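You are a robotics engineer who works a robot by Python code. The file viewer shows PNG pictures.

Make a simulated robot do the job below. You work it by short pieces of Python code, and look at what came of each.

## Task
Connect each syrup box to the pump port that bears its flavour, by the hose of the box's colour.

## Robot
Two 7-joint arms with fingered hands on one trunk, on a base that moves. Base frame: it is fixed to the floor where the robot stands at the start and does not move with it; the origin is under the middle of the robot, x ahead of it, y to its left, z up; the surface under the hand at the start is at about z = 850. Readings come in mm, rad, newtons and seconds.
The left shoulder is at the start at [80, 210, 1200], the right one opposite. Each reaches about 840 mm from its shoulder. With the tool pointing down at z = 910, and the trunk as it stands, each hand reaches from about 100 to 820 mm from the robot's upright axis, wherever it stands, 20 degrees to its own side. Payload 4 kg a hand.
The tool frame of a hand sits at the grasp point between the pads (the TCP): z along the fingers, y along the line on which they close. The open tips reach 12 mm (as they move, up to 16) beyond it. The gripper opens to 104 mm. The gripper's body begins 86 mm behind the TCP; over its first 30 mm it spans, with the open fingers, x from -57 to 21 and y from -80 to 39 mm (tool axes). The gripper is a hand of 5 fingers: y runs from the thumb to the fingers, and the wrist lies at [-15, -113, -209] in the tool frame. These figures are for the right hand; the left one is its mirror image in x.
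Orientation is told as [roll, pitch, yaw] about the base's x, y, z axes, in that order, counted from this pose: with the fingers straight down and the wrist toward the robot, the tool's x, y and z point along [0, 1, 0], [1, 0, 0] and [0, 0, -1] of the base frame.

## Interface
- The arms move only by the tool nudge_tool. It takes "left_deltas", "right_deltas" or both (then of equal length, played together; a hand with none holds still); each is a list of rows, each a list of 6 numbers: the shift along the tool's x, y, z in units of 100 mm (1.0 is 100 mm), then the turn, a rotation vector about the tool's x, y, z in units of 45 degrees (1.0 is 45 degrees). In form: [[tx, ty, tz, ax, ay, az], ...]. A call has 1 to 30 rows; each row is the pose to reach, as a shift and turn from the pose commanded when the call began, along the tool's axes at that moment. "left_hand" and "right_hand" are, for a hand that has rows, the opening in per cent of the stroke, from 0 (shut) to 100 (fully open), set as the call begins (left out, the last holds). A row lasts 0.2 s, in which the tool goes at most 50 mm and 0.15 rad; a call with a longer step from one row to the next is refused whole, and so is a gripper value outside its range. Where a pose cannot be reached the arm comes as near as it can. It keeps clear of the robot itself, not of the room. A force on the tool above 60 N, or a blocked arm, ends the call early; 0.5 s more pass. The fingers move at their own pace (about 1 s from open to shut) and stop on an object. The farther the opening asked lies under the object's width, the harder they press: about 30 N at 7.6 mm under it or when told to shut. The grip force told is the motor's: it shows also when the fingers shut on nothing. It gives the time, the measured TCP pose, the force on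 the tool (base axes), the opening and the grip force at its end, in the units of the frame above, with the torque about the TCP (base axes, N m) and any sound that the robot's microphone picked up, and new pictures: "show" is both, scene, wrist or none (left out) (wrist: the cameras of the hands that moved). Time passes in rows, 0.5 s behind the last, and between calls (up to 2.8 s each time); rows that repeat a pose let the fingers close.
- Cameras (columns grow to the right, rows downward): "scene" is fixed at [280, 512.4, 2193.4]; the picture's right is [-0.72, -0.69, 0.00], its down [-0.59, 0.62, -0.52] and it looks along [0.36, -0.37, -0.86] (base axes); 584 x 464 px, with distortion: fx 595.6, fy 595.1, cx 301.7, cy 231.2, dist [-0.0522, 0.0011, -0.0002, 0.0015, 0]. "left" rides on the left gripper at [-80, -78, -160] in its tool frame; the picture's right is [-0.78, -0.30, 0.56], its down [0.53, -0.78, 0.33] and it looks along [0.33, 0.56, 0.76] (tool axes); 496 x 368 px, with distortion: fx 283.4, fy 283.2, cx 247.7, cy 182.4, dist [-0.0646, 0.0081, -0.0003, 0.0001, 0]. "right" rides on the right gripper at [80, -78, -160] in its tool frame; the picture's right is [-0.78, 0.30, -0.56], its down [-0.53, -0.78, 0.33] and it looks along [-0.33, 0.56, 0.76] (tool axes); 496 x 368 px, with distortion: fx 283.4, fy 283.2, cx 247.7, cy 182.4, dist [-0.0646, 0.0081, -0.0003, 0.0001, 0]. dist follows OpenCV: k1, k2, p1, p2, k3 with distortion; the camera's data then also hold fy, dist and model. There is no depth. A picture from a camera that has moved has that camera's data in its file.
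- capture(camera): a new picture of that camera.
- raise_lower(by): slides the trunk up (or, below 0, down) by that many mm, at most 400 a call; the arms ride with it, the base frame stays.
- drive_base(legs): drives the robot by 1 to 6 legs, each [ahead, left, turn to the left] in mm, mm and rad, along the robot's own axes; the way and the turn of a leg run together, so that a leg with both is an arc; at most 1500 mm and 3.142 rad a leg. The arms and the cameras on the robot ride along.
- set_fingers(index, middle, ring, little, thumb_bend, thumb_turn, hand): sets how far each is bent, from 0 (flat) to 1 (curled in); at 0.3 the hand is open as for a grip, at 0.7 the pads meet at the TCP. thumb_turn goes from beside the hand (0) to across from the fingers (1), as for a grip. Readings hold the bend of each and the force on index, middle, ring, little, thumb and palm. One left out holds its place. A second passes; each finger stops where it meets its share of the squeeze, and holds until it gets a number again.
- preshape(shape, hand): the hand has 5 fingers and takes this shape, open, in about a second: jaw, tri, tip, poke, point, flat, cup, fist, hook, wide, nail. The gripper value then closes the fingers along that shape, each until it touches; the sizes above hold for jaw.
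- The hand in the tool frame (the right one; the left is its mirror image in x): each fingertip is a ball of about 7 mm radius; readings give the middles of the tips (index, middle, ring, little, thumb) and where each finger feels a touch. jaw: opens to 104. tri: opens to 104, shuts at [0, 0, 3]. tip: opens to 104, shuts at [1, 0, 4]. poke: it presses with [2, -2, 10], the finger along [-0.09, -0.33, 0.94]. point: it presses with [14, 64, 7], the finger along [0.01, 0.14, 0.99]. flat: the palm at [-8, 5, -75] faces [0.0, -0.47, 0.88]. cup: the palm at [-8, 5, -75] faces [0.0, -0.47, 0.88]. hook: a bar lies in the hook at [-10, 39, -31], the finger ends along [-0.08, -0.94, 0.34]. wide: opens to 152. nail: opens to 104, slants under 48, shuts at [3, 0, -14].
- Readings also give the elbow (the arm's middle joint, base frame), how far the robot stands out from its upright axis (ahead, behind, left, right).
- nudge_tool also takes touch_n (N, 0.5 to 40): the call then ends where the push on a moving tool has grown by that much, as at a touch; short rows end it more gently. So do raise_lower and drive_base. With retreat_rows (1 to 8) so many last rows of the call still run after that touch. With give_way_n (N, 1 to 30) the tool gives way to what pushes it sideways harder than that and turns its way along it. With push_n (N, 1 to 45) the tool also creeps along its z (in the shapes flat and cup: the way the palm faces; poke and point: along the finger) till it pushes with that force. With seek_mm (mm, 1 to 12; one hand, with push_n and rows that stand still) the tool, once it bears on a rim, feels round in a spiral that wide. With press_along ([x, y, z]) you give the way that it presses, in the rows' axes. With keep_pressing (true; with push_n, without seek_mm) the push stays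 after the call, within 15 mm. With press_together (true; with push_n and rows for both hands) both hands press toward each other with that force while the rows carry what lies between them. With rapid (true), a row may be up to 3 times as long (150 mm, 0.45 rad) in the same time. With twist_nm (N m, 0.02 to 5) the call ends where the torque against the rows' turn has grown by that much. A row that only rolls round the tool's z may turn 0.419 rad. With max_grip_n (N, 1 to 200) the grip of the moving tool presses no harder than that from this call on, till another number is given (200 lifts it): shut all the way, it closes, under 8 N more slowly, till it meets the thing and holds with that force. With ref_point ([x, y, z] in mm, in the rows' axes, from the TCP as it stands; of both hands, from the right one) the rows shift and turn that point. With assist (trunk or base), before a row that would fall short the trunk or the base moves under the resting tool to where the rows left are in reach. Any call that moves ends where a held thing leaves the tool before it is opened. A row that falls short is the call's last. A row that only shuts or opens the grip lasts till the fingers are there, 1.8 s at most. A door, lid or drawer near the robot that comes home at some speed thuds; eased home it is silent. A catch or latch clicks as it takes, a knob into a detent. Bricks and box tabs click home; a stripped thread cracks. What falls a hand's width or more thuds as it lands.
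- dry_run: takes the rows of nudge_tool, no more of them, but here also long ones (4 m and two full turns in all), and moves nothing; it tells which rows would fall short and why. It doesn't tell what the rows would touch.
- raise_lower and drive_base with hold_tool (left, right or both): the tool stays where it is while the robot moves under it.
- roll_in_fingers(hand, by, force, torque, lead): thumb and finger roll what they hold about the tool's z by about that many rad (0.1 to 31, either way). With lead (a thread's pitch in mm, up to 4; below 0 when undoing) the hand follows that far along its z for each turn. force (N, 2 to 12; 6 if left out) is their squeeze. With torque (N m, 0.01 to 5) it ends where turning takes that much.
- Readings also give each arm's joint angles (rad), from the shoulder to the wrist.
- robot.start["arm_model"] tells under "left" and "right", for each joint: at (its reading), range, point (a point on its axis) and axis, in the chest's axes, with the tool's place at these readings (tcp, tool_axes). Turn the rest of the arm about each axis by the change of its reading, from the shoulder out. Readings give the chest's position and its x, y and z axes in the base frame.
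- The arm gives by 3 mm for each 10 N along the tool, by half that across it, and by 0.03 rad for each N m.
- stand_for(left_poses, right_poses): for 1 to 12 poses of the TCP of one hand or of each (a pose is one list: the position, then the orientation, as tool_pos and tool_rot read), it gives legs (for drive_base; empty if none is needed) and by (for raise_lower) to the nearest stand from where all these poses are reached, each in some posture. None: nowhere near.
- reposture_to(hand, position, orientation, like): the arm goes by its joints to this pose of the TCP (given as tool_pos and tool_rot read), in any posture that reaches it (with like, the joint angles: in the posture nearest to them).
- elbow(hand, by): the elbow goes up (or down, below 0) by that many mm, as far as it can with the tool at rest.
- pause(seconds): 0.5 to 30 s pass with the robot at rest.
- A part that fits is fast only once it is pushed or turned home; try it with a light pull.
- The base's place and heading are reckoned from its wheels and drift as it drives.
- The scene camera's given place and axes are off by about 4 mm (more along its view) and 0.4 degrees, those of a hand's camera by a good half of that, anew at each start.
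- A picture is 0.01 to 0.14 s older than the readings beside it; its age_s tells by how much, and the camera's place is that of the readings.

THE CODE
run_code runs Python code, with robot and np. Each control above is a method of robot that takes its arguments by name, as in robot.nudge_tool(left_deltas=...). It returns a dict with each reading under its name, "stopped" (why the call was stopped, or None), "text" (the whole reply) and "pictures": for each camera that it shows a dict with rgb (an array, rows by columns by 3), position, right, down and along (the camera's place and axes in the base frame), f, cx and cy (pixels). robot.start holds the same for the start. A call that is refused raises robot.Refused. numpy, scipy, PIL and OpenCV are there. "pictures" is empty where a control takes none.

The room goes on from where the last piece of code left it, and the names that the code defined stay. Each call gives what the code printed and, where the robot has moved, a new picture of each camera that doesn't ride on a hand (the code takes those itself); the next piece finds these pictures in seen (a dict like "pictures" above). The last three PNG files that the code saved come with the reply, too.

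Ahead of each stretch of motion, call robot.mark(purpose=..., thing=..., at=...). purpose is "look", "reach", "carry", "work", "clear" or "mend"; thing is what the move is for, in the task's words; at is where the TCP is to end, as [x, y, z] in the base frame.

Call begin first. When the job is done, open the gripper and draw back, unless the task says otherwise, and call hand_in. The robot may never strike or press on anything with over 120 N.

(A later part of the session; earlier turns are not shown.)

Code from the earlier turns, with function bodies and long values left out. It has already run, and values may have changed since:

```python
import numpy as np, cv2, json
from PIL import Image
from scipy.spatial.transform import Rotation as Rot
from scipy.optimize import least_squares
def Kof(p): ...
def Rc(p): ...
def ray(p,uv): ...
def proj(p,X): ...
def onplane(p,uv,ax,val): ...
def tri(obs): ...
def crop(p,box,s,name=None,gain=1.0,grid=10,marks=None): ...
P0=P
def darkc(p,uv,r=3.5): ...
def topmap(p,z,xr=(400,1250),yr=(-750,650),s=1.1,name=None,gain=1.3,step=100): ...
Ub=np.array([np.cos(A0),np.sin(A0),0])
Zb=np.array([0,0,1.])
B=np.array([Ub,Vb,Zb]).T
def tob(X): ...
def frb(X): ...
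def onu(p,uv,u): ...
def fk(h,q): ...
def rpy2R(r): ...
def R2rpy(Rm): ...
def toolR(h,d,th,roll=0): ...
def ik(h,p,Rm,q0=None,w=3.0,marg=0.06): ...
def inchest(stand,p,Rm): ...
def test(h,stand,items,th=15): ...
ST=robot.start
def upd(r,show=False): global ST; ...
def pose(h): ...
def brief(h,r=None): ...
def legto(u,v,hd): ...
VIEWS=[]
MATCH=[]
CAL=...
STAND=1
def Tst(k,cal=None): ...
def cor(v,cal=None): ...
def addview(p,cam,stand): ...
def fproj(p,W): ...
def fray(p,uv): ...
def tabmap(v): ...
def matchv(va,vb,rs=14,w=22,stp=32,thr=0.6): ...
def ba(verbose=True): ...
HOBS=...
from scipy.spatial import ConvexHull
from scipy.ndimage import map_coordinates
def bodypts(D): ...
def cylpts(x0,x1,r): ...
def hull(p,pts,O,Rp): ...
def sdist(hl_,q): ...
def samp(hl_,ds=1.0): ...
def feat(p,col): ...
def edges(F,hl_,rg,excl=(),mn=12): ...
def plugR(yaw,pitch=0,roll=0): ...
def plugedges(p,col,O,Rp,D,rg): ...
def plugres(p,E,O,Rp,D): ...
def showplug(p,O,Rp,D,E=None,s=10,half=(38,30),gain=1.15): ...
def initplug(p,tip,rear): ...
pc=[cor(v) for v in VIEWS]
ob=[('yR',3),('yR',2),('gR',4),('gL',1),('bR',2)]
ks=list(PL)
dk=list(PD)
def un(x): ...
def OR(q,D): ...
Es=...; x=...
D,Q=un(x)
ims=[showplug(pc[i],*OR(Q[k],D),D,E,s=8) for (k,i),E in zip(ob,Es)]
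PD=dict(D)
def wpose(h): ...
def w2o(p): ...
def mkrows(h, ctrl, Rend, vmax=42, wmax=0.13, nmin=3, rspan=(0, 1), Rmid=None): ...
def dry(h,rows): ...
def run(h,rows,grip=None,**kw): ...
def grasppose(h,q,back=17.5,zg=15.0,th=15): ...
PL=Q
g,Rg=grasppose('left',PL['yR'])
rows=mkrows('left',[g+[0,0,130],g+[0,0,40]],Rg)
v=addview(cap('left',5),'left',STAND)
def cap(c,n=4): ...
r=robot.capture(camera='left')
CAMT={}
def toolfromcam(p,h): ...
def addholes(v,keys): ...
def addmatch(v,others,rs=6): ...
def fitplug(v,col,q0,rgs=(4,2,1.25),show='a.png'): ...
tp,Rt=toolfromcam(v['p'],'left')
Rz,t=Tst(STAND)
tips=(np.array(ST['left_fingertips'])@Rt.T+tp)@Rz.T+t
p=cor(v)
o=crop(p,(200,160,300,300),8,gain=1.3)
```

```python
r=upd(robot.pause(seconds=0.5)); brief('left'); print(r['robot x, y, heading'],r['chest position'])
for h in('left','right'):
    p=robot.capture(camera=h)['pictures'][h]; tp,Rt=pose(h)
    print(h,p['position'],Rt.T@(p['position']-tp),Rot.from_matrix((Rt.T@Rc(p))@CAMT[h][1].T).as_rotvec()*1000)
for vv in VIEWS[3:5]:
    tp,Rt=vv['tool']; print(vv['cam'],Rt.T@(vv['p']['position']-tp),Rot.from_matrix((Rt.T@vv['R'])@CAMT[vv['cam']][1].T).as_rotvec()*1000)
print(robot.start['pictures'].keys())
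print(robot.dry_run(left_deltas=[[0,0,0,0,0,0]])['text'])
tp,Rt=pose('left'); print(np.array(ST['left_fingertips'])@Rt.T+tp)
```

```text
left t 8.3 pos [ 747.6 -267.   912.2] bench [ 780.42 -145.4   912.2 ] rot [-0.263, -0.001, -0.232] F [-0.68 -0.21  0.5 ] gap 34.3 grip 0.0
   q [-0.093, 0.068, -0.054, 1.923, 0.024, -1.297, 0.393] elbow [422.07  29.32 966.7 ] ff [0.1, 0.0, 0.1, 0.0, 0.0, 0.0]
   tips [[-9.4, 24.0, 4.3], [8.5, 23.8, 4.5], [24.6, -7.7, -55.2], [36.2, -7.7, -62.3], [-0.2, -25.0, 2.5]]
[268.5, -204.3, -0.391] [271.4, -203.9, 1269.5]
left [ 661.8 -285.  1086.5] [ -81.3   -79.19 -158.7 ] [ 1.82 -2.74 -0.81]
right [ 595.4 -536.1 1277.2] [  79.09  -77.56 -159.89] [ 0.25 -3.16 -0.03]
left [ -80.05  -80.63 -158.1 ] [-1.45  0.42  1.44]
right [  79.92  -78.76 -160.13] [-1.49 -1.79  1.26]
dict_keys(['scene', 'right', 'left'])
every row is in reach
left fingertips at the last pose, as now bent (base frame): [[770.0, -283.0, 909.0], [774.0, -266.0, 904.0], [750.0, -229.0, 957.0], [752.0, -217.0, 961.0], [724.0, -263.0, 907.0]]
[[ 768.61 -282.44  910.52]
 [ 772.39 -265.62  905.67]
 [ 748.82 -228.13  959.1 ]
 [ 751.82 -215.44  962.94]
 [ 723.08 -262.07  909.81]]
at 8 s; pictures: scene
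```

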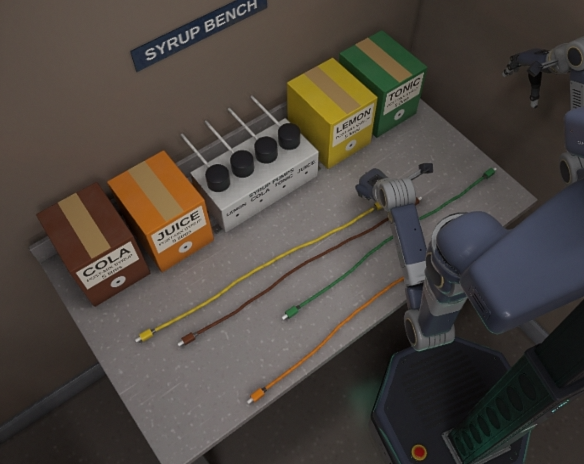

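```python
def wpose(h,p=None):
    p=p or robot.capture(camera=h)['pictures'][h]
    tp,Rt=toolfromcam(p,h); Rz,t=Tst(STAND); return Rz@tp+t,Rz@Rt
g,Rg=grasppose('left',PL['yR'],back=18,zg=13.9)
rows=mkrows('left',[g+[0,0,15],g],Rg,vmax=14)
run('left',rows); print('err',tob(wpose('left')[0]-g))
va=addview(cap('left',4),'left',STAND); crop(va['p'],(200,160,330,290),8,'a.png',1.2)
q=fitplug(va,'y',PL['yR'],show=None)
```

```text
left t 10.0 pos [ 750.6 -269.7  868.5] bench [ 783.81 -147.59  868.5 ] rot [-0.256, -0.005, -0.232] F [ 0.02 -1.41  0.2 ] gap 34.3 grip 0.0
   q [-0.098, 0.012, -0.059, 1.82, 0.01, -1.14, 0.394] elbow [407.13  32.2  970.5 ] ff [0.0, 0.0, 0.1, 0.0, 0.0, 0.0]
   tips [[-9.4, 24.0, 4.3], [8.5, 23.8, 4.5], [24.6, -7.7, -55.2], [36.2, -7.7, -62.3], [-0.2, -25.0, 2.5]]
   MSG ["left joints allow a turn about the tool's z of: [3.665, -1.571]"]
err [ 0.51 -0.56  0.21]
plug [ 778.92 -167.6   -93.28] n 95 42 res 0.39
at 10 s; pictures: scene, a.png
```

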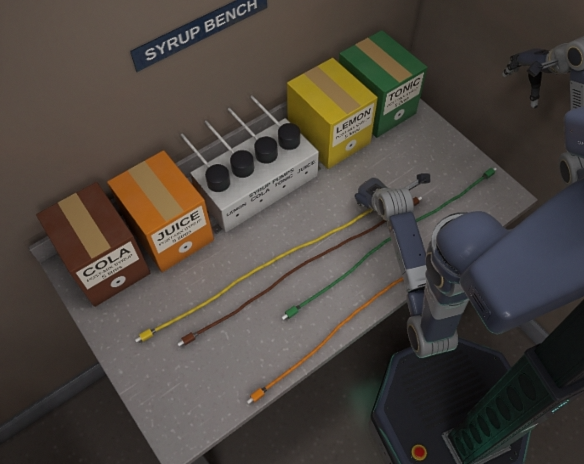

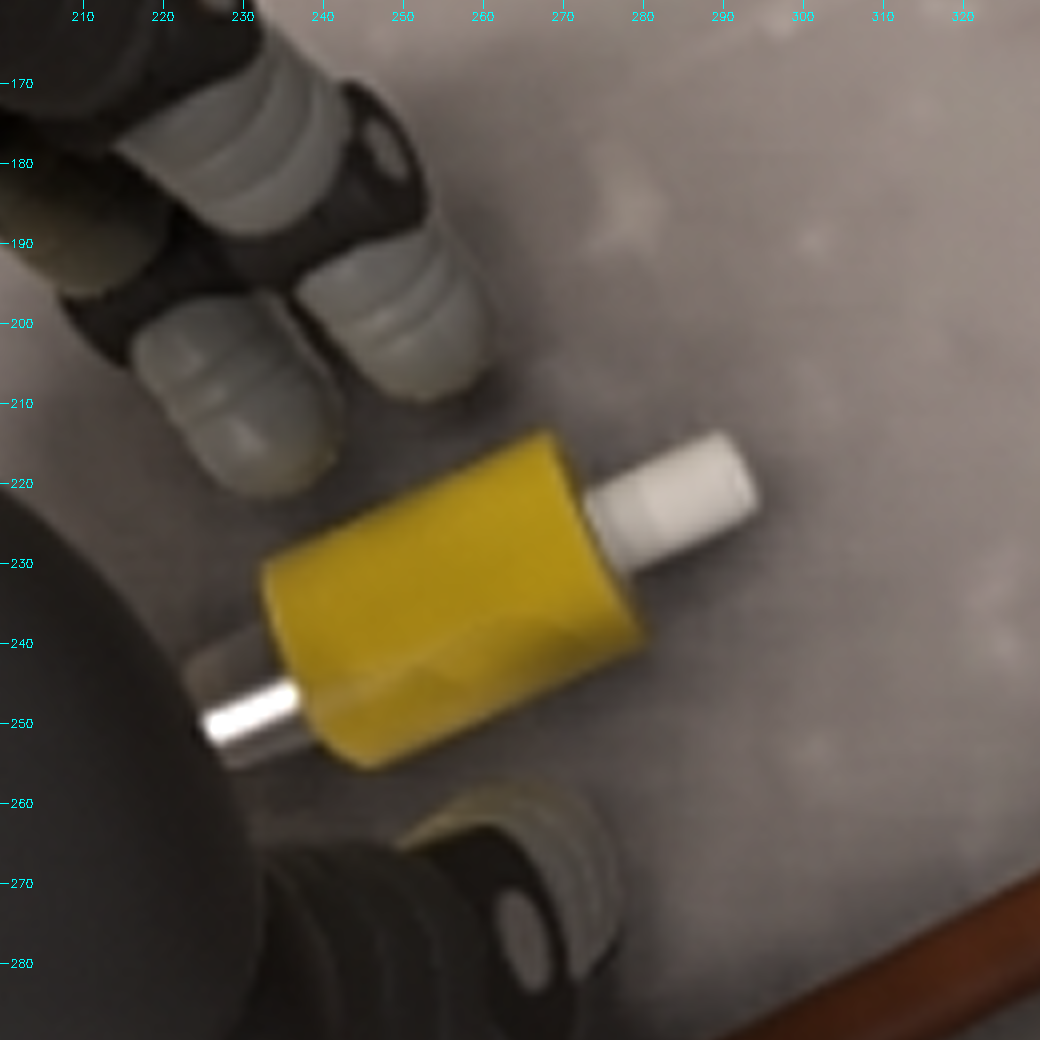

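```python
addholes(va,['bL','pJ']); addmatch(va,[3,5]); ba(False); print(CAL['zt'],CAL['left'])
pc=[cor(v) for v in VIEWS]
ob=[('yR',3),('yR',2),('yR',6),('gR',4),('gL',1),('bR',5),('bR',6)]
dk=list(PD);ks=list(PL)
def un(x):
    D=dict(zip(dk,x[:6])); return D,[x[7+3*i:10+3*i] for i in range(len(ob))]
x=np.r_[[PD[k] for k in dk],0.1,np.concatenate([PL[k] for k,i in ob])]
for rg in (3,2,1.5,1.25):
    D,Q=un(x); Es=[plugedges(pc[i],k[0],*OR(q,D),D,rg) for (k,i),q in zip(ob,Q)]
    def f(x):
        D,Q=un(x); return np.concatenate([plugres(pc[i],E,*OR(q,D),D)-x[6] for (k,i),E,q in zip(ob,Es,Q)])
    s=least_squares(f,x,loss='soft_l1',f_scale=0.25); x=s.x
D,Q=un(x); print(D,x[6],Q,np.median(abs(s.fun)))
Image.fromarray(showplug(pc[6],*OR(Q[2],D),D,Es[2],s=9,half=(55,45))).save('a.png')
run('left',[[0]*6],grip=0)
vb=addview(cap('left',4),'left',STAND); crop(vb['p'],(200,160,330,290),8,'b.png',1.2)
```

```text
bL pred [209.8   34.23] seen [209.38  34.61]
pJ pred [ 75.  120.7] seen [ 74.72 121.24]
854.5182185032627 [-0.45 -2.54  0.06 -3.8   5.72 -1.16]
{'L': np.float64(27.389576647838307), 'W': np.float64(17.21145646989285), 'Hh': np.float64(17.98917004073285), 'r': np.float64(4.890235954818798), 'pl': np.float64(13.46505323006626), 'pr': np.float64(3.83601061720178)} -0.12013050587814489 [array([ 779.79, -167.36,  -94.11]), array([ 780.39, -167.28,  -93.73]), array([ 779.8 , -166.77,  -93.85]), array([ 678.41, -482.28,  -89.39]), array([671.52, 235.14,  90.29]), array([ 732.19, -245.34,  -92.79]), array([ 731.98, -245.15,  -92.62])] 0.13215036414654152
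left t 11.3 pos [ 750.5 -269.8  868.2] bench [ 783.73 -147.71  868.2 ] rot [-0.256, -0.005, -0.232] F [-1.08  1.04  0.7 ] gap 12.2 grip 30.6
   q [-0.098, 0.012, -0.059, 1.82, 0.01, -1.14, 0.394] elbow [407.13  32.2  970.5 ] ff [10.8, 9.7, 0.0, 0.1, 20.2, 0.0]
   tips [[-9.3, 9.2, 3.5], [7.2, 10.8, 2.2], [25.1, -6.7, -57.8], [36.8, -8.1, -63.8], [0.4, -14.4, 2.1]]
   MSG ["left joints allow a turn about the tool's z of: [3.665, -1.571]"]
at 12 s; pictures: scene, a.png, b.png
```

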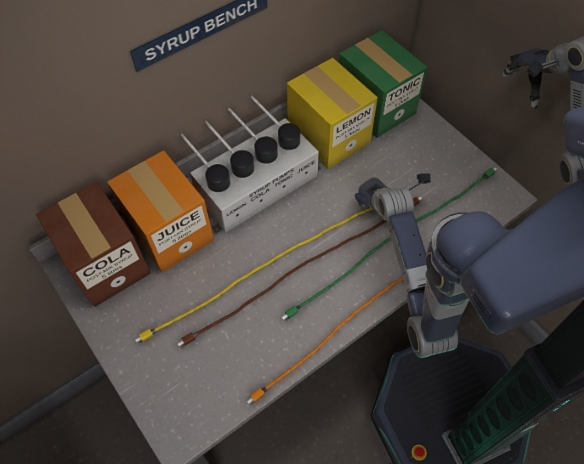

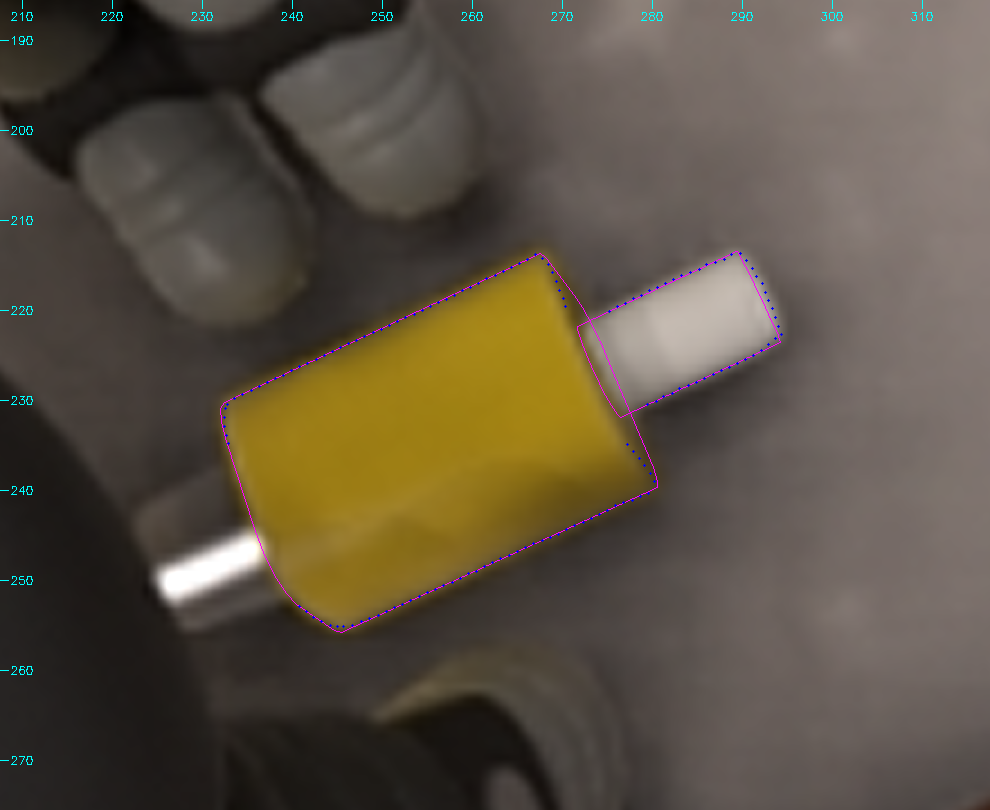

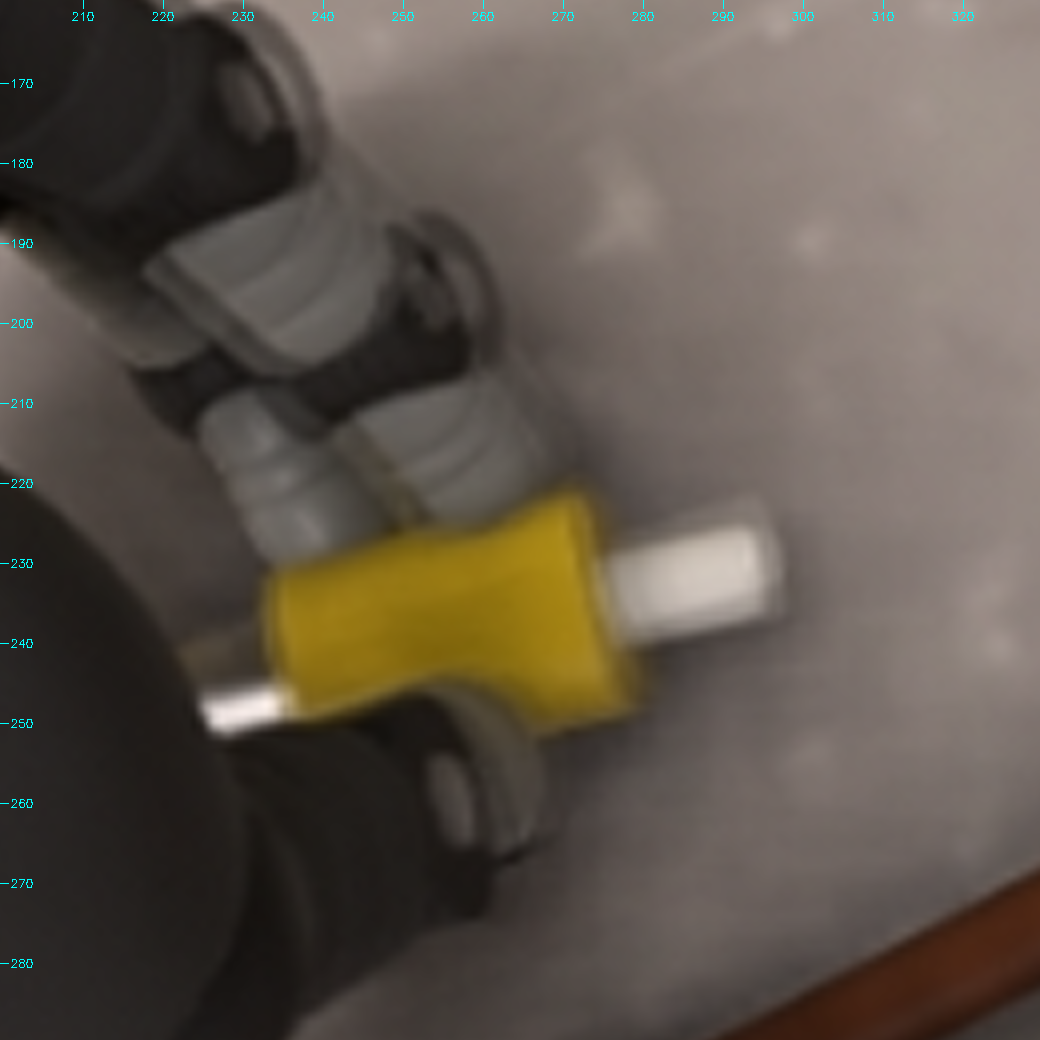

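```python
PD={k:float(D[k]) for k in D}; PD['L']=27.;PD['pl']=13.8
VIEWS.pop()
pb=cap('left',4); crop(pb,(200,160,330,290),8,'b.png',1.2)
vb=addview(pb,'left',STAND); p=cor(vb)
q0=initplug(p,(296,231),(232,244)); print(q0)
q=fitplug(vb,'y',q0)
tp,Rt=wpose('left'); O,Rp=OR(q,PD); print('in tool',Rt.T@(O-tp),Rt.T@Rp[:,0])
```

```text
[ 774.1  -165.7  -107.62]
plug [ 774.02 -164.56 -104.33] n 52 43 res 0.17
in tool [-11.53  -6.18   9.55] [-0.95 -0.17  0.25]
at 12 s; pictures: b.png, a.png
```

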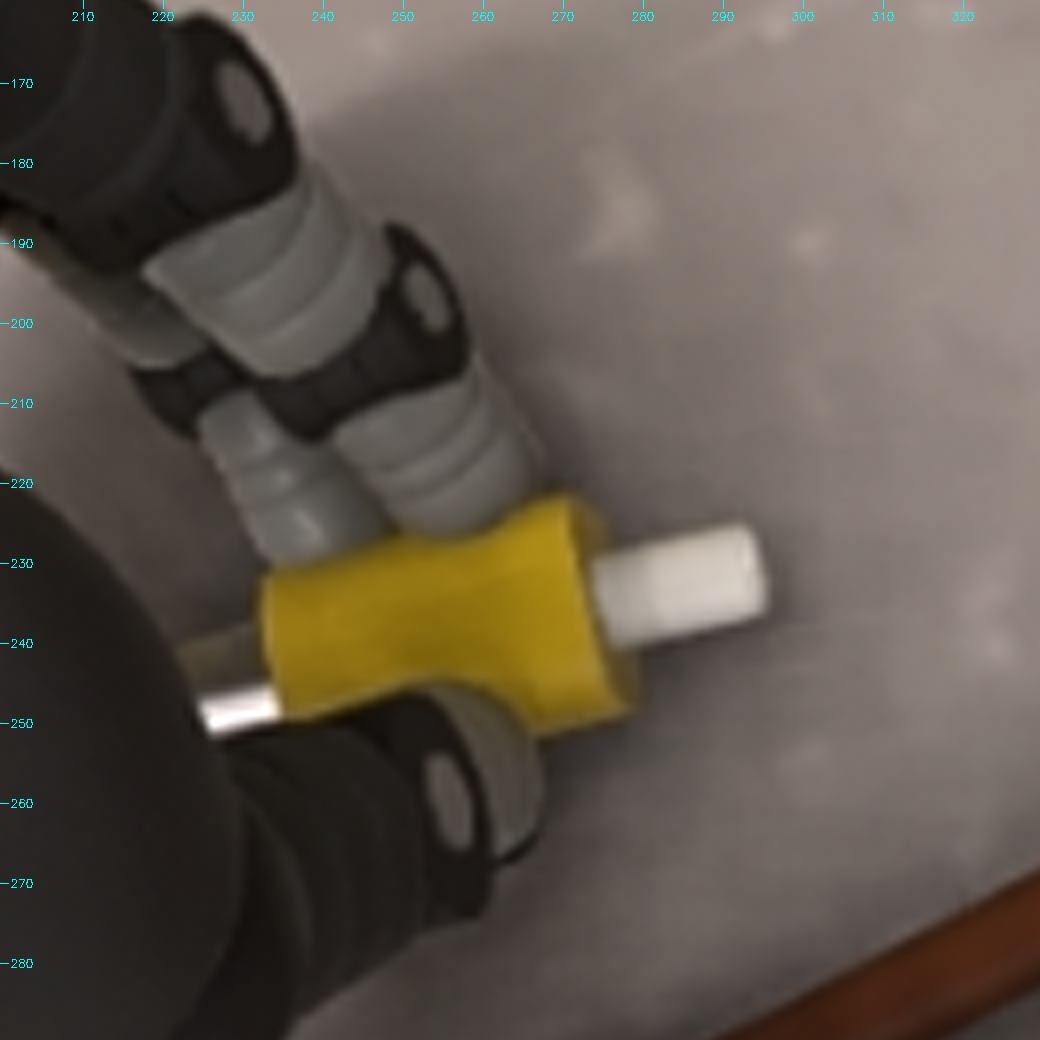

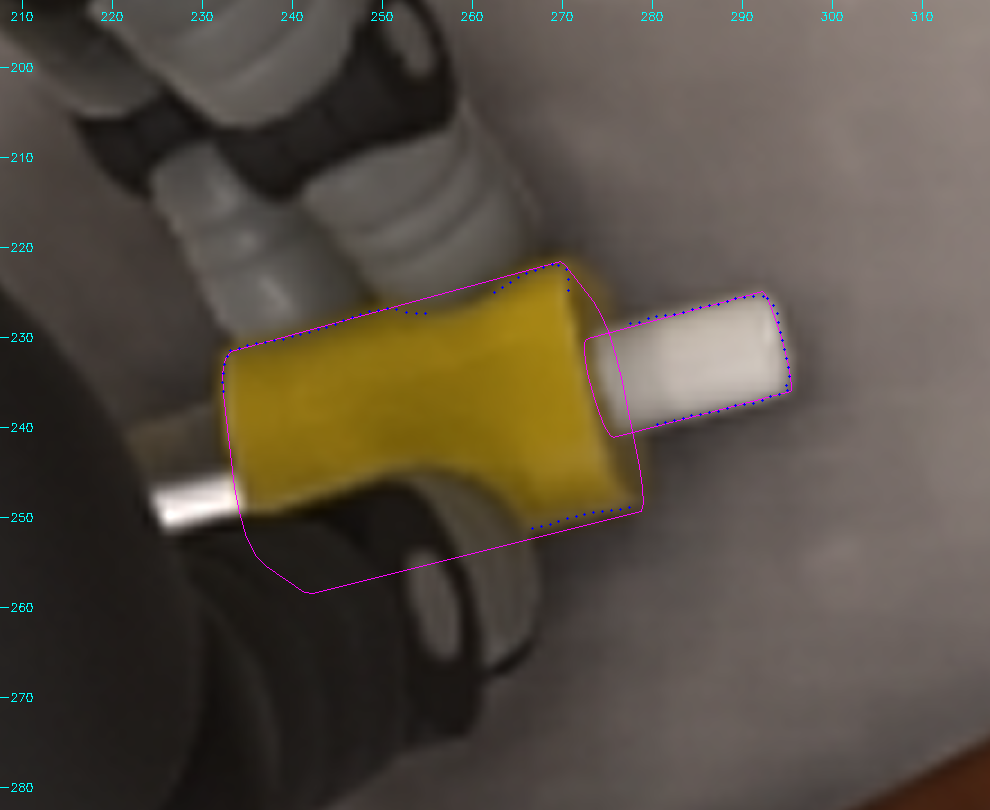

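```python
def tipsW(h,p=None):
    tp,Rt=wpose(h,p); return np.array(ST[h+'_fingertips'])@Rt.T+tp
tips=tipsW('left')[[0,1,4]]
print('tips in plug frame',(tips-O)@Rp, 'height',tips[:,2]-CAL['zt'])
o=crop(p,(215,180,305,280),11,gain=1.5)
for X in tips:
    uv=fproj(p,X); cv2.circle(o,tuple(((uv-[215,180])*11+5).astype(int).tolist()),int(11*7*p['f']/((X-p['position'])@p['along'])),(255,0,255),1)
Image.fromarray(o).save('a.png')
print(ST['text'])
```

```text
tips in plug frame [[ -6.31  14.49   5.3 ]
 [-22.62  13.26   2.33]
 [-11.82 -10.43   4.13]] height [14.3  11.32 13.12]
time: 11.3
left_tool_pos: [750.5, -269.8, 868.2]
left_tool_rot: [-0.256, -0.005, -0.232]
left_wrist_force: [-0.9, 1.2, 0.7]
left_mean force: [0.05, -0.13, 0.3]
left_ft_torque: [-0.01, -0.02, 0.01]
left_finger_gap: 12.2
left_gripper_force: 30.6
left_shape: tri
left_bend: [0.67, 0.67, 0.97, 0.98, 0.64, 1.0]
left_finger forces: [10.8, 9.7, 0.0, 0.1, 20.2, 0.0]
left_fingertips: [[-9.3, 9.2, 3.5], [7.2, 10.8, 2.2], [25.1, -6.7, -57.8], [36.8, -8.1, -63.8], [0.4, -14.4, 2.1]]
left_touch: [[-9.1, 6.1, 4.1], [8.7, 7.5, 3.5], -, -, [0.5, -10.5, 4.5]]
left_joint angles: [-0.098, 0.012, -0.059, 1.82, 0.01, -1.14, 0.394]
left_elbow: [407.1, -32.6, 970.5]
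right_tool_pos: [637.1, -638.2, 1117.0]
right_tool_rot: [0.002, 0.002, -0.387]
right_wrist_force: [0.7, -0.7, 0.2]
right_mean force: [0.17, 0.09, -0.25]
right_ft_torque: [0.0, 0.02, -0.01]
right_finger_gap: 103.6
right_gripper_force: 0.0
right_shape: jaw
right_bend: [0.3, 0.3, 0.3, 0.3, 0.3, 0.97]
right_finger forces: [0.1, 0.0, 0.0, 0.1, 0.0, 0.1]
right_fingertips: [[6.0, 58.2, 2.7], [-10.8, 58.9, 3.0], [-27.5, 58.8, 0.7], [-42.7, 56.7, -18.6], [-0.1, -59.2, 1.4]]
right_joint angles: [0.454, 0.838, -0.288, 1.876, 0.36, -2.005, 0.082]
right_elbow: [399.2, -586.3, 1054.0]
left joints allow a turn about the tool's z of: [3.665, -1.571]
trunk travel left (down, up): [-645.0, 195.0]
robot x, y, heading: [268.5, -204.3, -0.391]
stands out: [582.0, 270.0, 280.0, 366.0]
chest position: [271.3, -203.9, 1269.4]
chest axes: [[0.926, -0.3775, -0.0021], [0.3775, 0.926, 0.0005], [0.0018, -0.0013, 1.0]]
at 12 s; pictures: a.png
```

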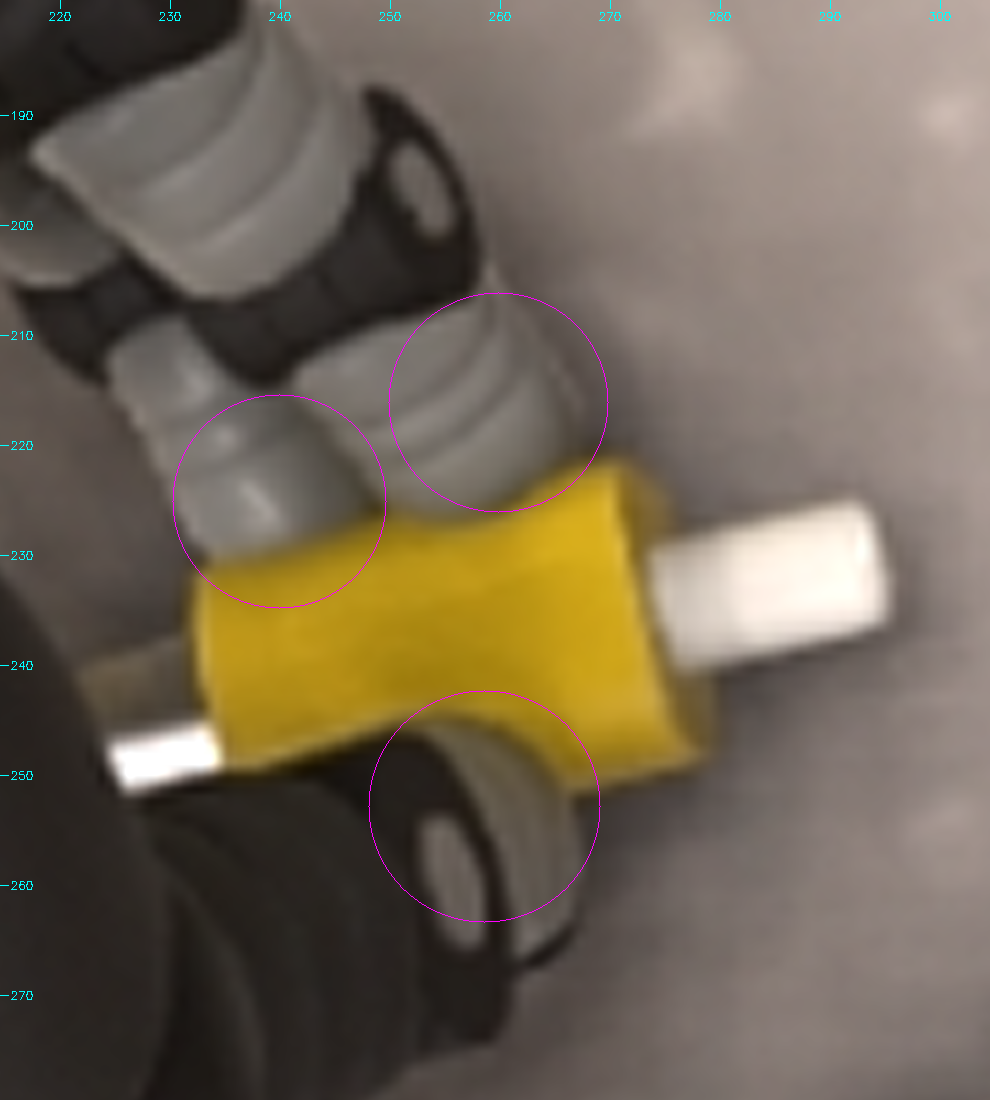

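```python
def edgeline(v,A,Bq,rg=3,F=None):
    # straight edge between two world points: returns subpixel points
    p=cor(v); X=A+(Bq-A)*np.linspace(0.08,0.92,40)[:,None]; q=fproj(p,X); t=np.gradient(q,axis=0); t/=np.linalg.norm(t,axis=1)[:,None]; n=np.c_[t[:,1],-t[:,0]]
    s=np.arange(-rg-1,rg+1.01,0.25); pts=q[:,None]+n[:,None]*s[None,:,None]; im=np.asarray(p['rgb'],float)
    vv=np.stack([map_coordinates(im[...,c],[pts[...,1],pts[...,0]],order=3,mode='nearest') for c in range(3)],-1); g=np.linalg.norm(vv[:,4:]-vv[:,:-4],axis=2)
    return q+n*s[2:-2][g.argmax(1)][:,None]
def faceyaw(v,a,b,z):
    p=cor(v); q=edgeline(v,onplane(p,a,2,z),onplane(p,b,2,z)); X=np.array([tob(onplane(p,w,2,z)) for w in q])
    s=least_squares(lambda c:X[:,0]-c[0]-c[1]*(X[:,1]-X[:,1].mean()),[X[0,0],0],loss='cauchy',f_scale=0.3); return -np.degrees(np.arctan(s.x[1])),s.x[0],X[:,1].mean()
zt=CAL['zt']
print('lemon',faceyaw(VIEWS[5],(188.5,132),(301,66),zt),faceyaw(VIEWS[3],(325,203),(405,127.5),zt))
print('tonic',faceyaw(VIEWS[4],(39.5,67),(143.5,112),zt))
print('cola',faceyaw(VIEWS[1],(150.5,106.5),(198,70),zt),'juice',faceyaw(VIEWS[1],(207,68.5),(268.3,22.5),zt))
print({k:tob(v).round(1).tolist() for k,v in CAL['H'].items()})
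YAW={'bL':-1.0,'pL':0.6,'pC':0.6,'pT':0.6,'pJ':0.6}
IH=(Rt.T@(O-tp),Rt.T@Rp)     # plug in the tool frame
def target(h,k,dist,roll=0,off=(0,0),Rtool=None):
    # tool pose that puts the pin's tip dist mm before hole k, plug along the hole's axis
    s=1 if h=='right' else -1
    Rp=plugR(YAW[k],0,roll*s); Rt=Rp@IH[1].T if Rtool is None else Rtool
    tip=CAL['H'][k]-dist*Rp[:,0]+off[0]*plugR(YAW[k])[:,1]+off[1]*Zb
    return tip-Rt@(IH[0]+PD['pl']*IH[1][:,0]),Rt
for roll in (0,10,20):
    T,RT=target('left','bL',-16,roll); rows=mkrows('left',[tp+[0,0,60],T-120*Ub+[0,0,20],T],RT,rspan=(0.1,0.9)); print(roll,tob(T)); dry('left',rows)
```

```text
lemon (np.float64(-0.5711909572836064), np.float64(965.7436744879836), np.float64(-197.60666758305507)) (np.float64(0.6154663949725409), np.float64(965.1537586586668), np.float64(-197.10534937575375))
tonic (np.float64(0.5319898073183505), np.float64(970.2794805631429), np.float64(-383.89144897981413))
cola (np.float64(-0.9315063971465859), np.float64(975.6112798686247), np.float64(521.9439199538472)) juice (np.float64(0.895299596007483), np.float64(959.0403403133582), np.float64(340.5154014295964))
{'bC': [972.4, 523.2, 904.5], 'bJ': [957.6, 340.7, 904.3], 'bL': [963.4, -197.6, 904.4], 'bT': [968.5, -382.7, 904.2], 'pL': [959.0, 184.0, 904.8], 'pC': [959.7, 109.1, 904.8], 'pT': [960.4, 34.3, 904.7], 'pJ': [961.2, -40.5, 904.7]}
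0 [ 951.19 -193.64  910.72]
18 rows; dry: left hand would fall short: row 18 (row 18: joint 4 at its end (1 is at the shoulder); short by 13.0 mm and 0.0 rad; the last pose is in reach with the trunk moved by -50.0 mm; with assist the robot looks for a place from which the rows are in reach)
left fingertips at the last pose, as now bent (base frame): [[919.0, -328.0, 907.0], [906.0, -325.0, 903.0], [872.0, -345.0, 961.0], [859.0, -346.0, 
10 [ 951.21 -192.61  909.97]
18 rows; dry: every row is in reach
left fingertips at the last pose, as now bent (base frame): [[919.0, -328.0, 904.0], [906.0, -325.0, 901.0], [874.0, -334.0, 961.0], [861.0, -335.0, 966.0], [909.0, -351.0, 908.0]]
20 [ 951.22 -191.72  909.06]
18 rows; dry: every row is in reach
left fingertips at the last pose, as now bent (base frame): [[919.0, -328.0, 902.0], [906.0, -326.0, 898.0], [876.0, -324.0, 960.0], [863.0, -324.0, 965.0], [909.0, -350.0, 909.0]]
at 12 s; pictures: scene
```

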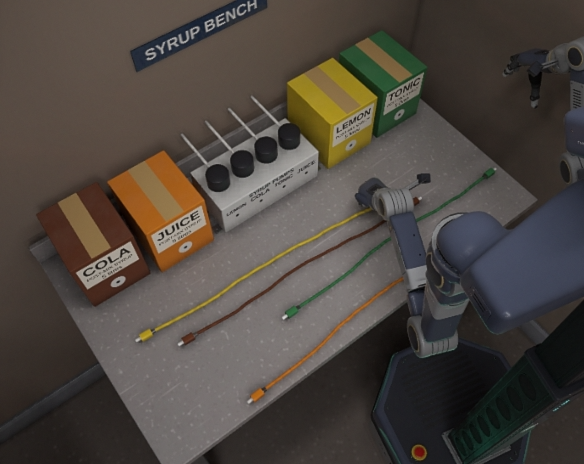

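```python
YAW.update(bL=0.0,bT=0.5,bC=-1.0,bJ=0.9)
ROLL=18
T,RT=target('left','bL',60,ROLL)
rows=mkrows('left',[tp+[0,0,50],T-50*Ub+[0,0,15],T],RT,rspan=(0.08,1.0),vmax=30); dry('left',rows)
robot.mark(purpose='carry',thing='right plug of the yellow hose, to the LEMON box',at=w2o(target('left','bL',-14,ROLL)[0]).round().tolist())
run('left',rows)
def still(c,n=4):
    robot.capture(camera=c); return cap(c,n)
```

```text
17 rows; dry: every row is in reach
left fingertips at the last pose, as now bent (base frame): [[843.0, -316.0, 902.0], [831.0, -314.0, 899.0], [800.0, -315.0, 961.0], [787.0, -315.0, 965.0], [834.0, -338.0, 909.0]]
STOPPED: stopped in row 4 (left hand): the held thing left the tool; the commanded pose is now the measured one
left t 12.8 pos [ 752.3 -271.   887.4] bench [ 785.69 -148.61  887.4 ] rot [-0.265, 0.005, -0.154] F [ 0.24 -0.26  0.9 ] gap 0.0 grip 24.6
   q [-0.113, 0.045, -0.073, 1.857, -0.054, -1.216, 0.513] elbow [419.18  34.73 967.9 ] ff [0.1, 0.1, 0.1, 0.0, 0.1, 0.0]
   tips [[-10.5, 7.6, 4.4], [9.0, -1.1, 2.0], [25.6, -7.0, -56.9], [37.0, -8.1, -62.4], [-2.7, 0.6, 1.5]]
   MSG ["left joints allow a turn about the tool's z of: [3.84, -1.396]", 'stopped in row 4 (left hand): the held thing left the tool; the commanded pose is now the measured one']
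at 13 s; pictures: scene
```

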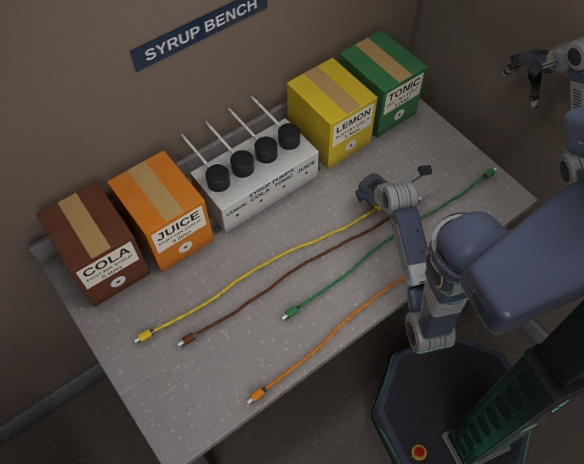

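```python
vc=addview(still('left'),'left',STAND); p=cor(vc); tp,Rt=wpose('left'); print('err',tob(tp-T),Rot.from_matrix(Rt@RT.T).as_rotvec()*1000)
crop(vc['p'],(0,0,496,368),3,'a.png',1.1,grid=50,marks=[fproj(p,CAL['H']['bL'])])
Image.fromarray(showplug(p,tp+Rt@IH[0],Rt@IH[1],PD,s=9,half=(55,45))).save('b.png')
```

```text
err [-90.56  38.99 -22.98] [  172.19  -303.75 -1725.6 ]
at 13 s; pictures: a.png, b.png
```

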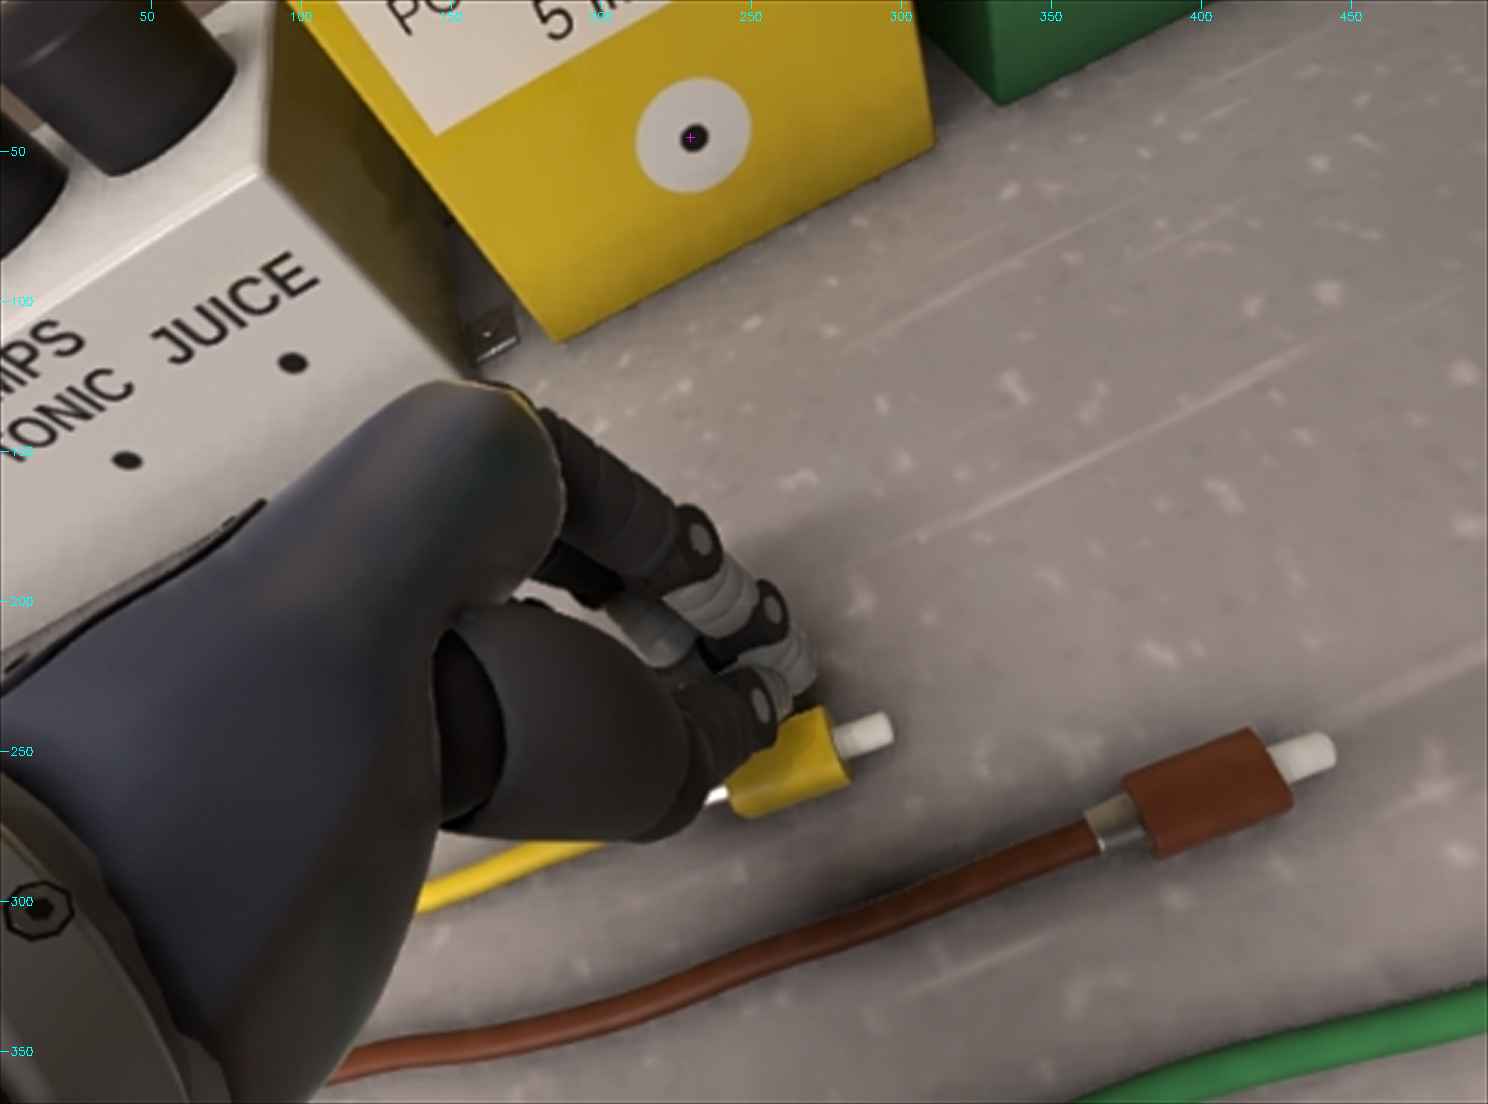

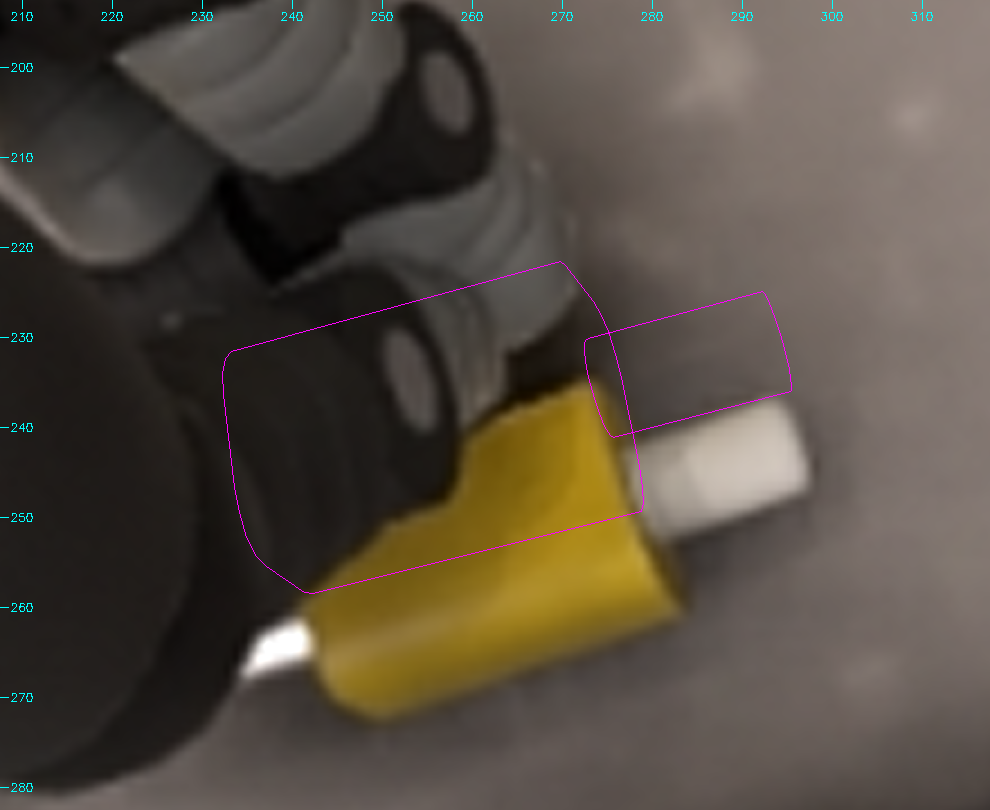

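```python
addholes(vc,['bL','pJ','pT']); addmatch(vc,[3,5,6]); ba(False); print(CAL['zt'],CAL['left'])
q=fitplug(vc,'y',initplug(cor(vc),(296.5,241.5),(240,263)),show=None); PL['yR']=q
def grasppose(h,q,back=17.5,zg=15.0,th=8,roll=-3):
    d=plugR(q[2])[:,0]; Rg=toolR(h,d,th,roll); return frb([q[0],q[1],CAL['zt']+zg])-back*d, Rg
g,Rg=grasppose('left',q,back=17.5,zg=14)
tips_open=np.array([[-9.4,24.0,4.3],[8.5,23.8,4.5],[-0.2,-25.0,2.5]]); print('tip heights',(tips_open@Rg.T+g)[:,2]-CAL['zt'])
robot.mark(purpose='mend',thing='right plug of the yellow hose',at=w2o(g).round().tolist())
tp,Rt=wpose('left')
rows=mkrows('left',[g+[0,0,20],g+[0,0,10],g+[0,0,1]],Rg,vmax=8,wmax=0.06,rspan=(0,0.7))
run('left',rows,grip=34); print('err',tob(wpose('left')[0]-g))
def lin(h,dw,n,hold=0):
    Rt=wpose(h)[1]; d=Rt.T@np.array(dw,float)/100
    return [np.r_[d*(i+1)/n,0,0,0].round(5).tolist() for i in range(n)]+[np.r_[d,0,0,0].round(5).tolist()]*hold
r=run('left',lin('left',[0,0,-9],9),touch_n=2.5); print(r.get('left_touch'))
tp,Rt=wpose('left'); print('tcp height',tp[2]-CAL['zt'],'tips',tipsW('left')[[0,1,4],2]-CAL['zt'])
vd=addview(still('left'),'left',STAND); crop(vd['p'],(200,160,330,290),8,'a.png',1.3)
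```

```text
bL pred [229.67  45.43] seen [231.04  45.61]
pJ pred [ 95.71 120.7 ] seen [ 97.19 120.59]
pT pred [ 40.55 153.24] seen [ 41.96 153.07]
853.5884889708047 [ 2.42 -8.52  4.37 -4.73  4.21 -2.55]
plug [ 781.15 -163.42  -94.02] n 66 42 res 0.09
tip heights [12.31  9.61 10.25]
left t 14.6 pos [ 749.  -270.3  868.2] bench [ 782.32 -148.44  868.2 ] rot [-0.138, -0.05, -0.228] F [ 0.36 -0.35  0.1 ] gap 32.7 grip 0.0
   q [-0.143, 0.01, -0.106, 1.829, -0.164, -1.147, 0.463] elbow [408.9   38.25 967.3 ] ff [0.0, 0.1, 0.0, 0.0, 0.0, 0.0]
   tips [[-8.5, 25.1, 3.9], [9.3, 23.9, 4.5], [25.6, -7.0, -56.9], [36.2, -8.2, -61.9], [0.4, -26.1, 2.9]]
   MSG ["left joints allow a turn about the tool's z of: [3.84, -3.142]"]
err [ 0.5  -0.31  1.46]
STOPPED: stopped in row 8 (left hand): the force on the tool changed by as much as was asked; the commanded pose now lies on the row's line, as far along as the tool got
left t 16.8 pos [ 749.8 -270.   865.2] bench [ 783.07 -148.01  865.2 ] rot [-0.14, -0.048, -0.23] F [ 0.23 -0.17  1.8 ] gap 32.7 grip 0.0
   q [-0.143, 0.007, -0.106, 1.815, -0.166, -1.131, 0.466] elbow [412.06  37.44 969.8 ] ff [0.0, 0.0, 0.0, 0.1, 1.3, 0.1]
   tips [[-8.5, 25.1, 3.9], [9.3, 23.9, 4.5], [25.6, -7.0, -56.9], [36.2, -8.2, -61.9], [0.4, -26.1, 2.9]]
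   MSG ["left joints allow a turn about the tool's z of: [3.84, -3.142]", "stopped in row 8 (left hand): the force on the tool changed by as much as was asked; the commanded pose now lies on the row's line, as far along as the tool got"]
[None, None, None, None, [5.5, -27.8, 12.2]]
tcp height 11.243051808743644 tips [9.81 6.63 7.06]
at 17 s; pictures: scene, a.png
```

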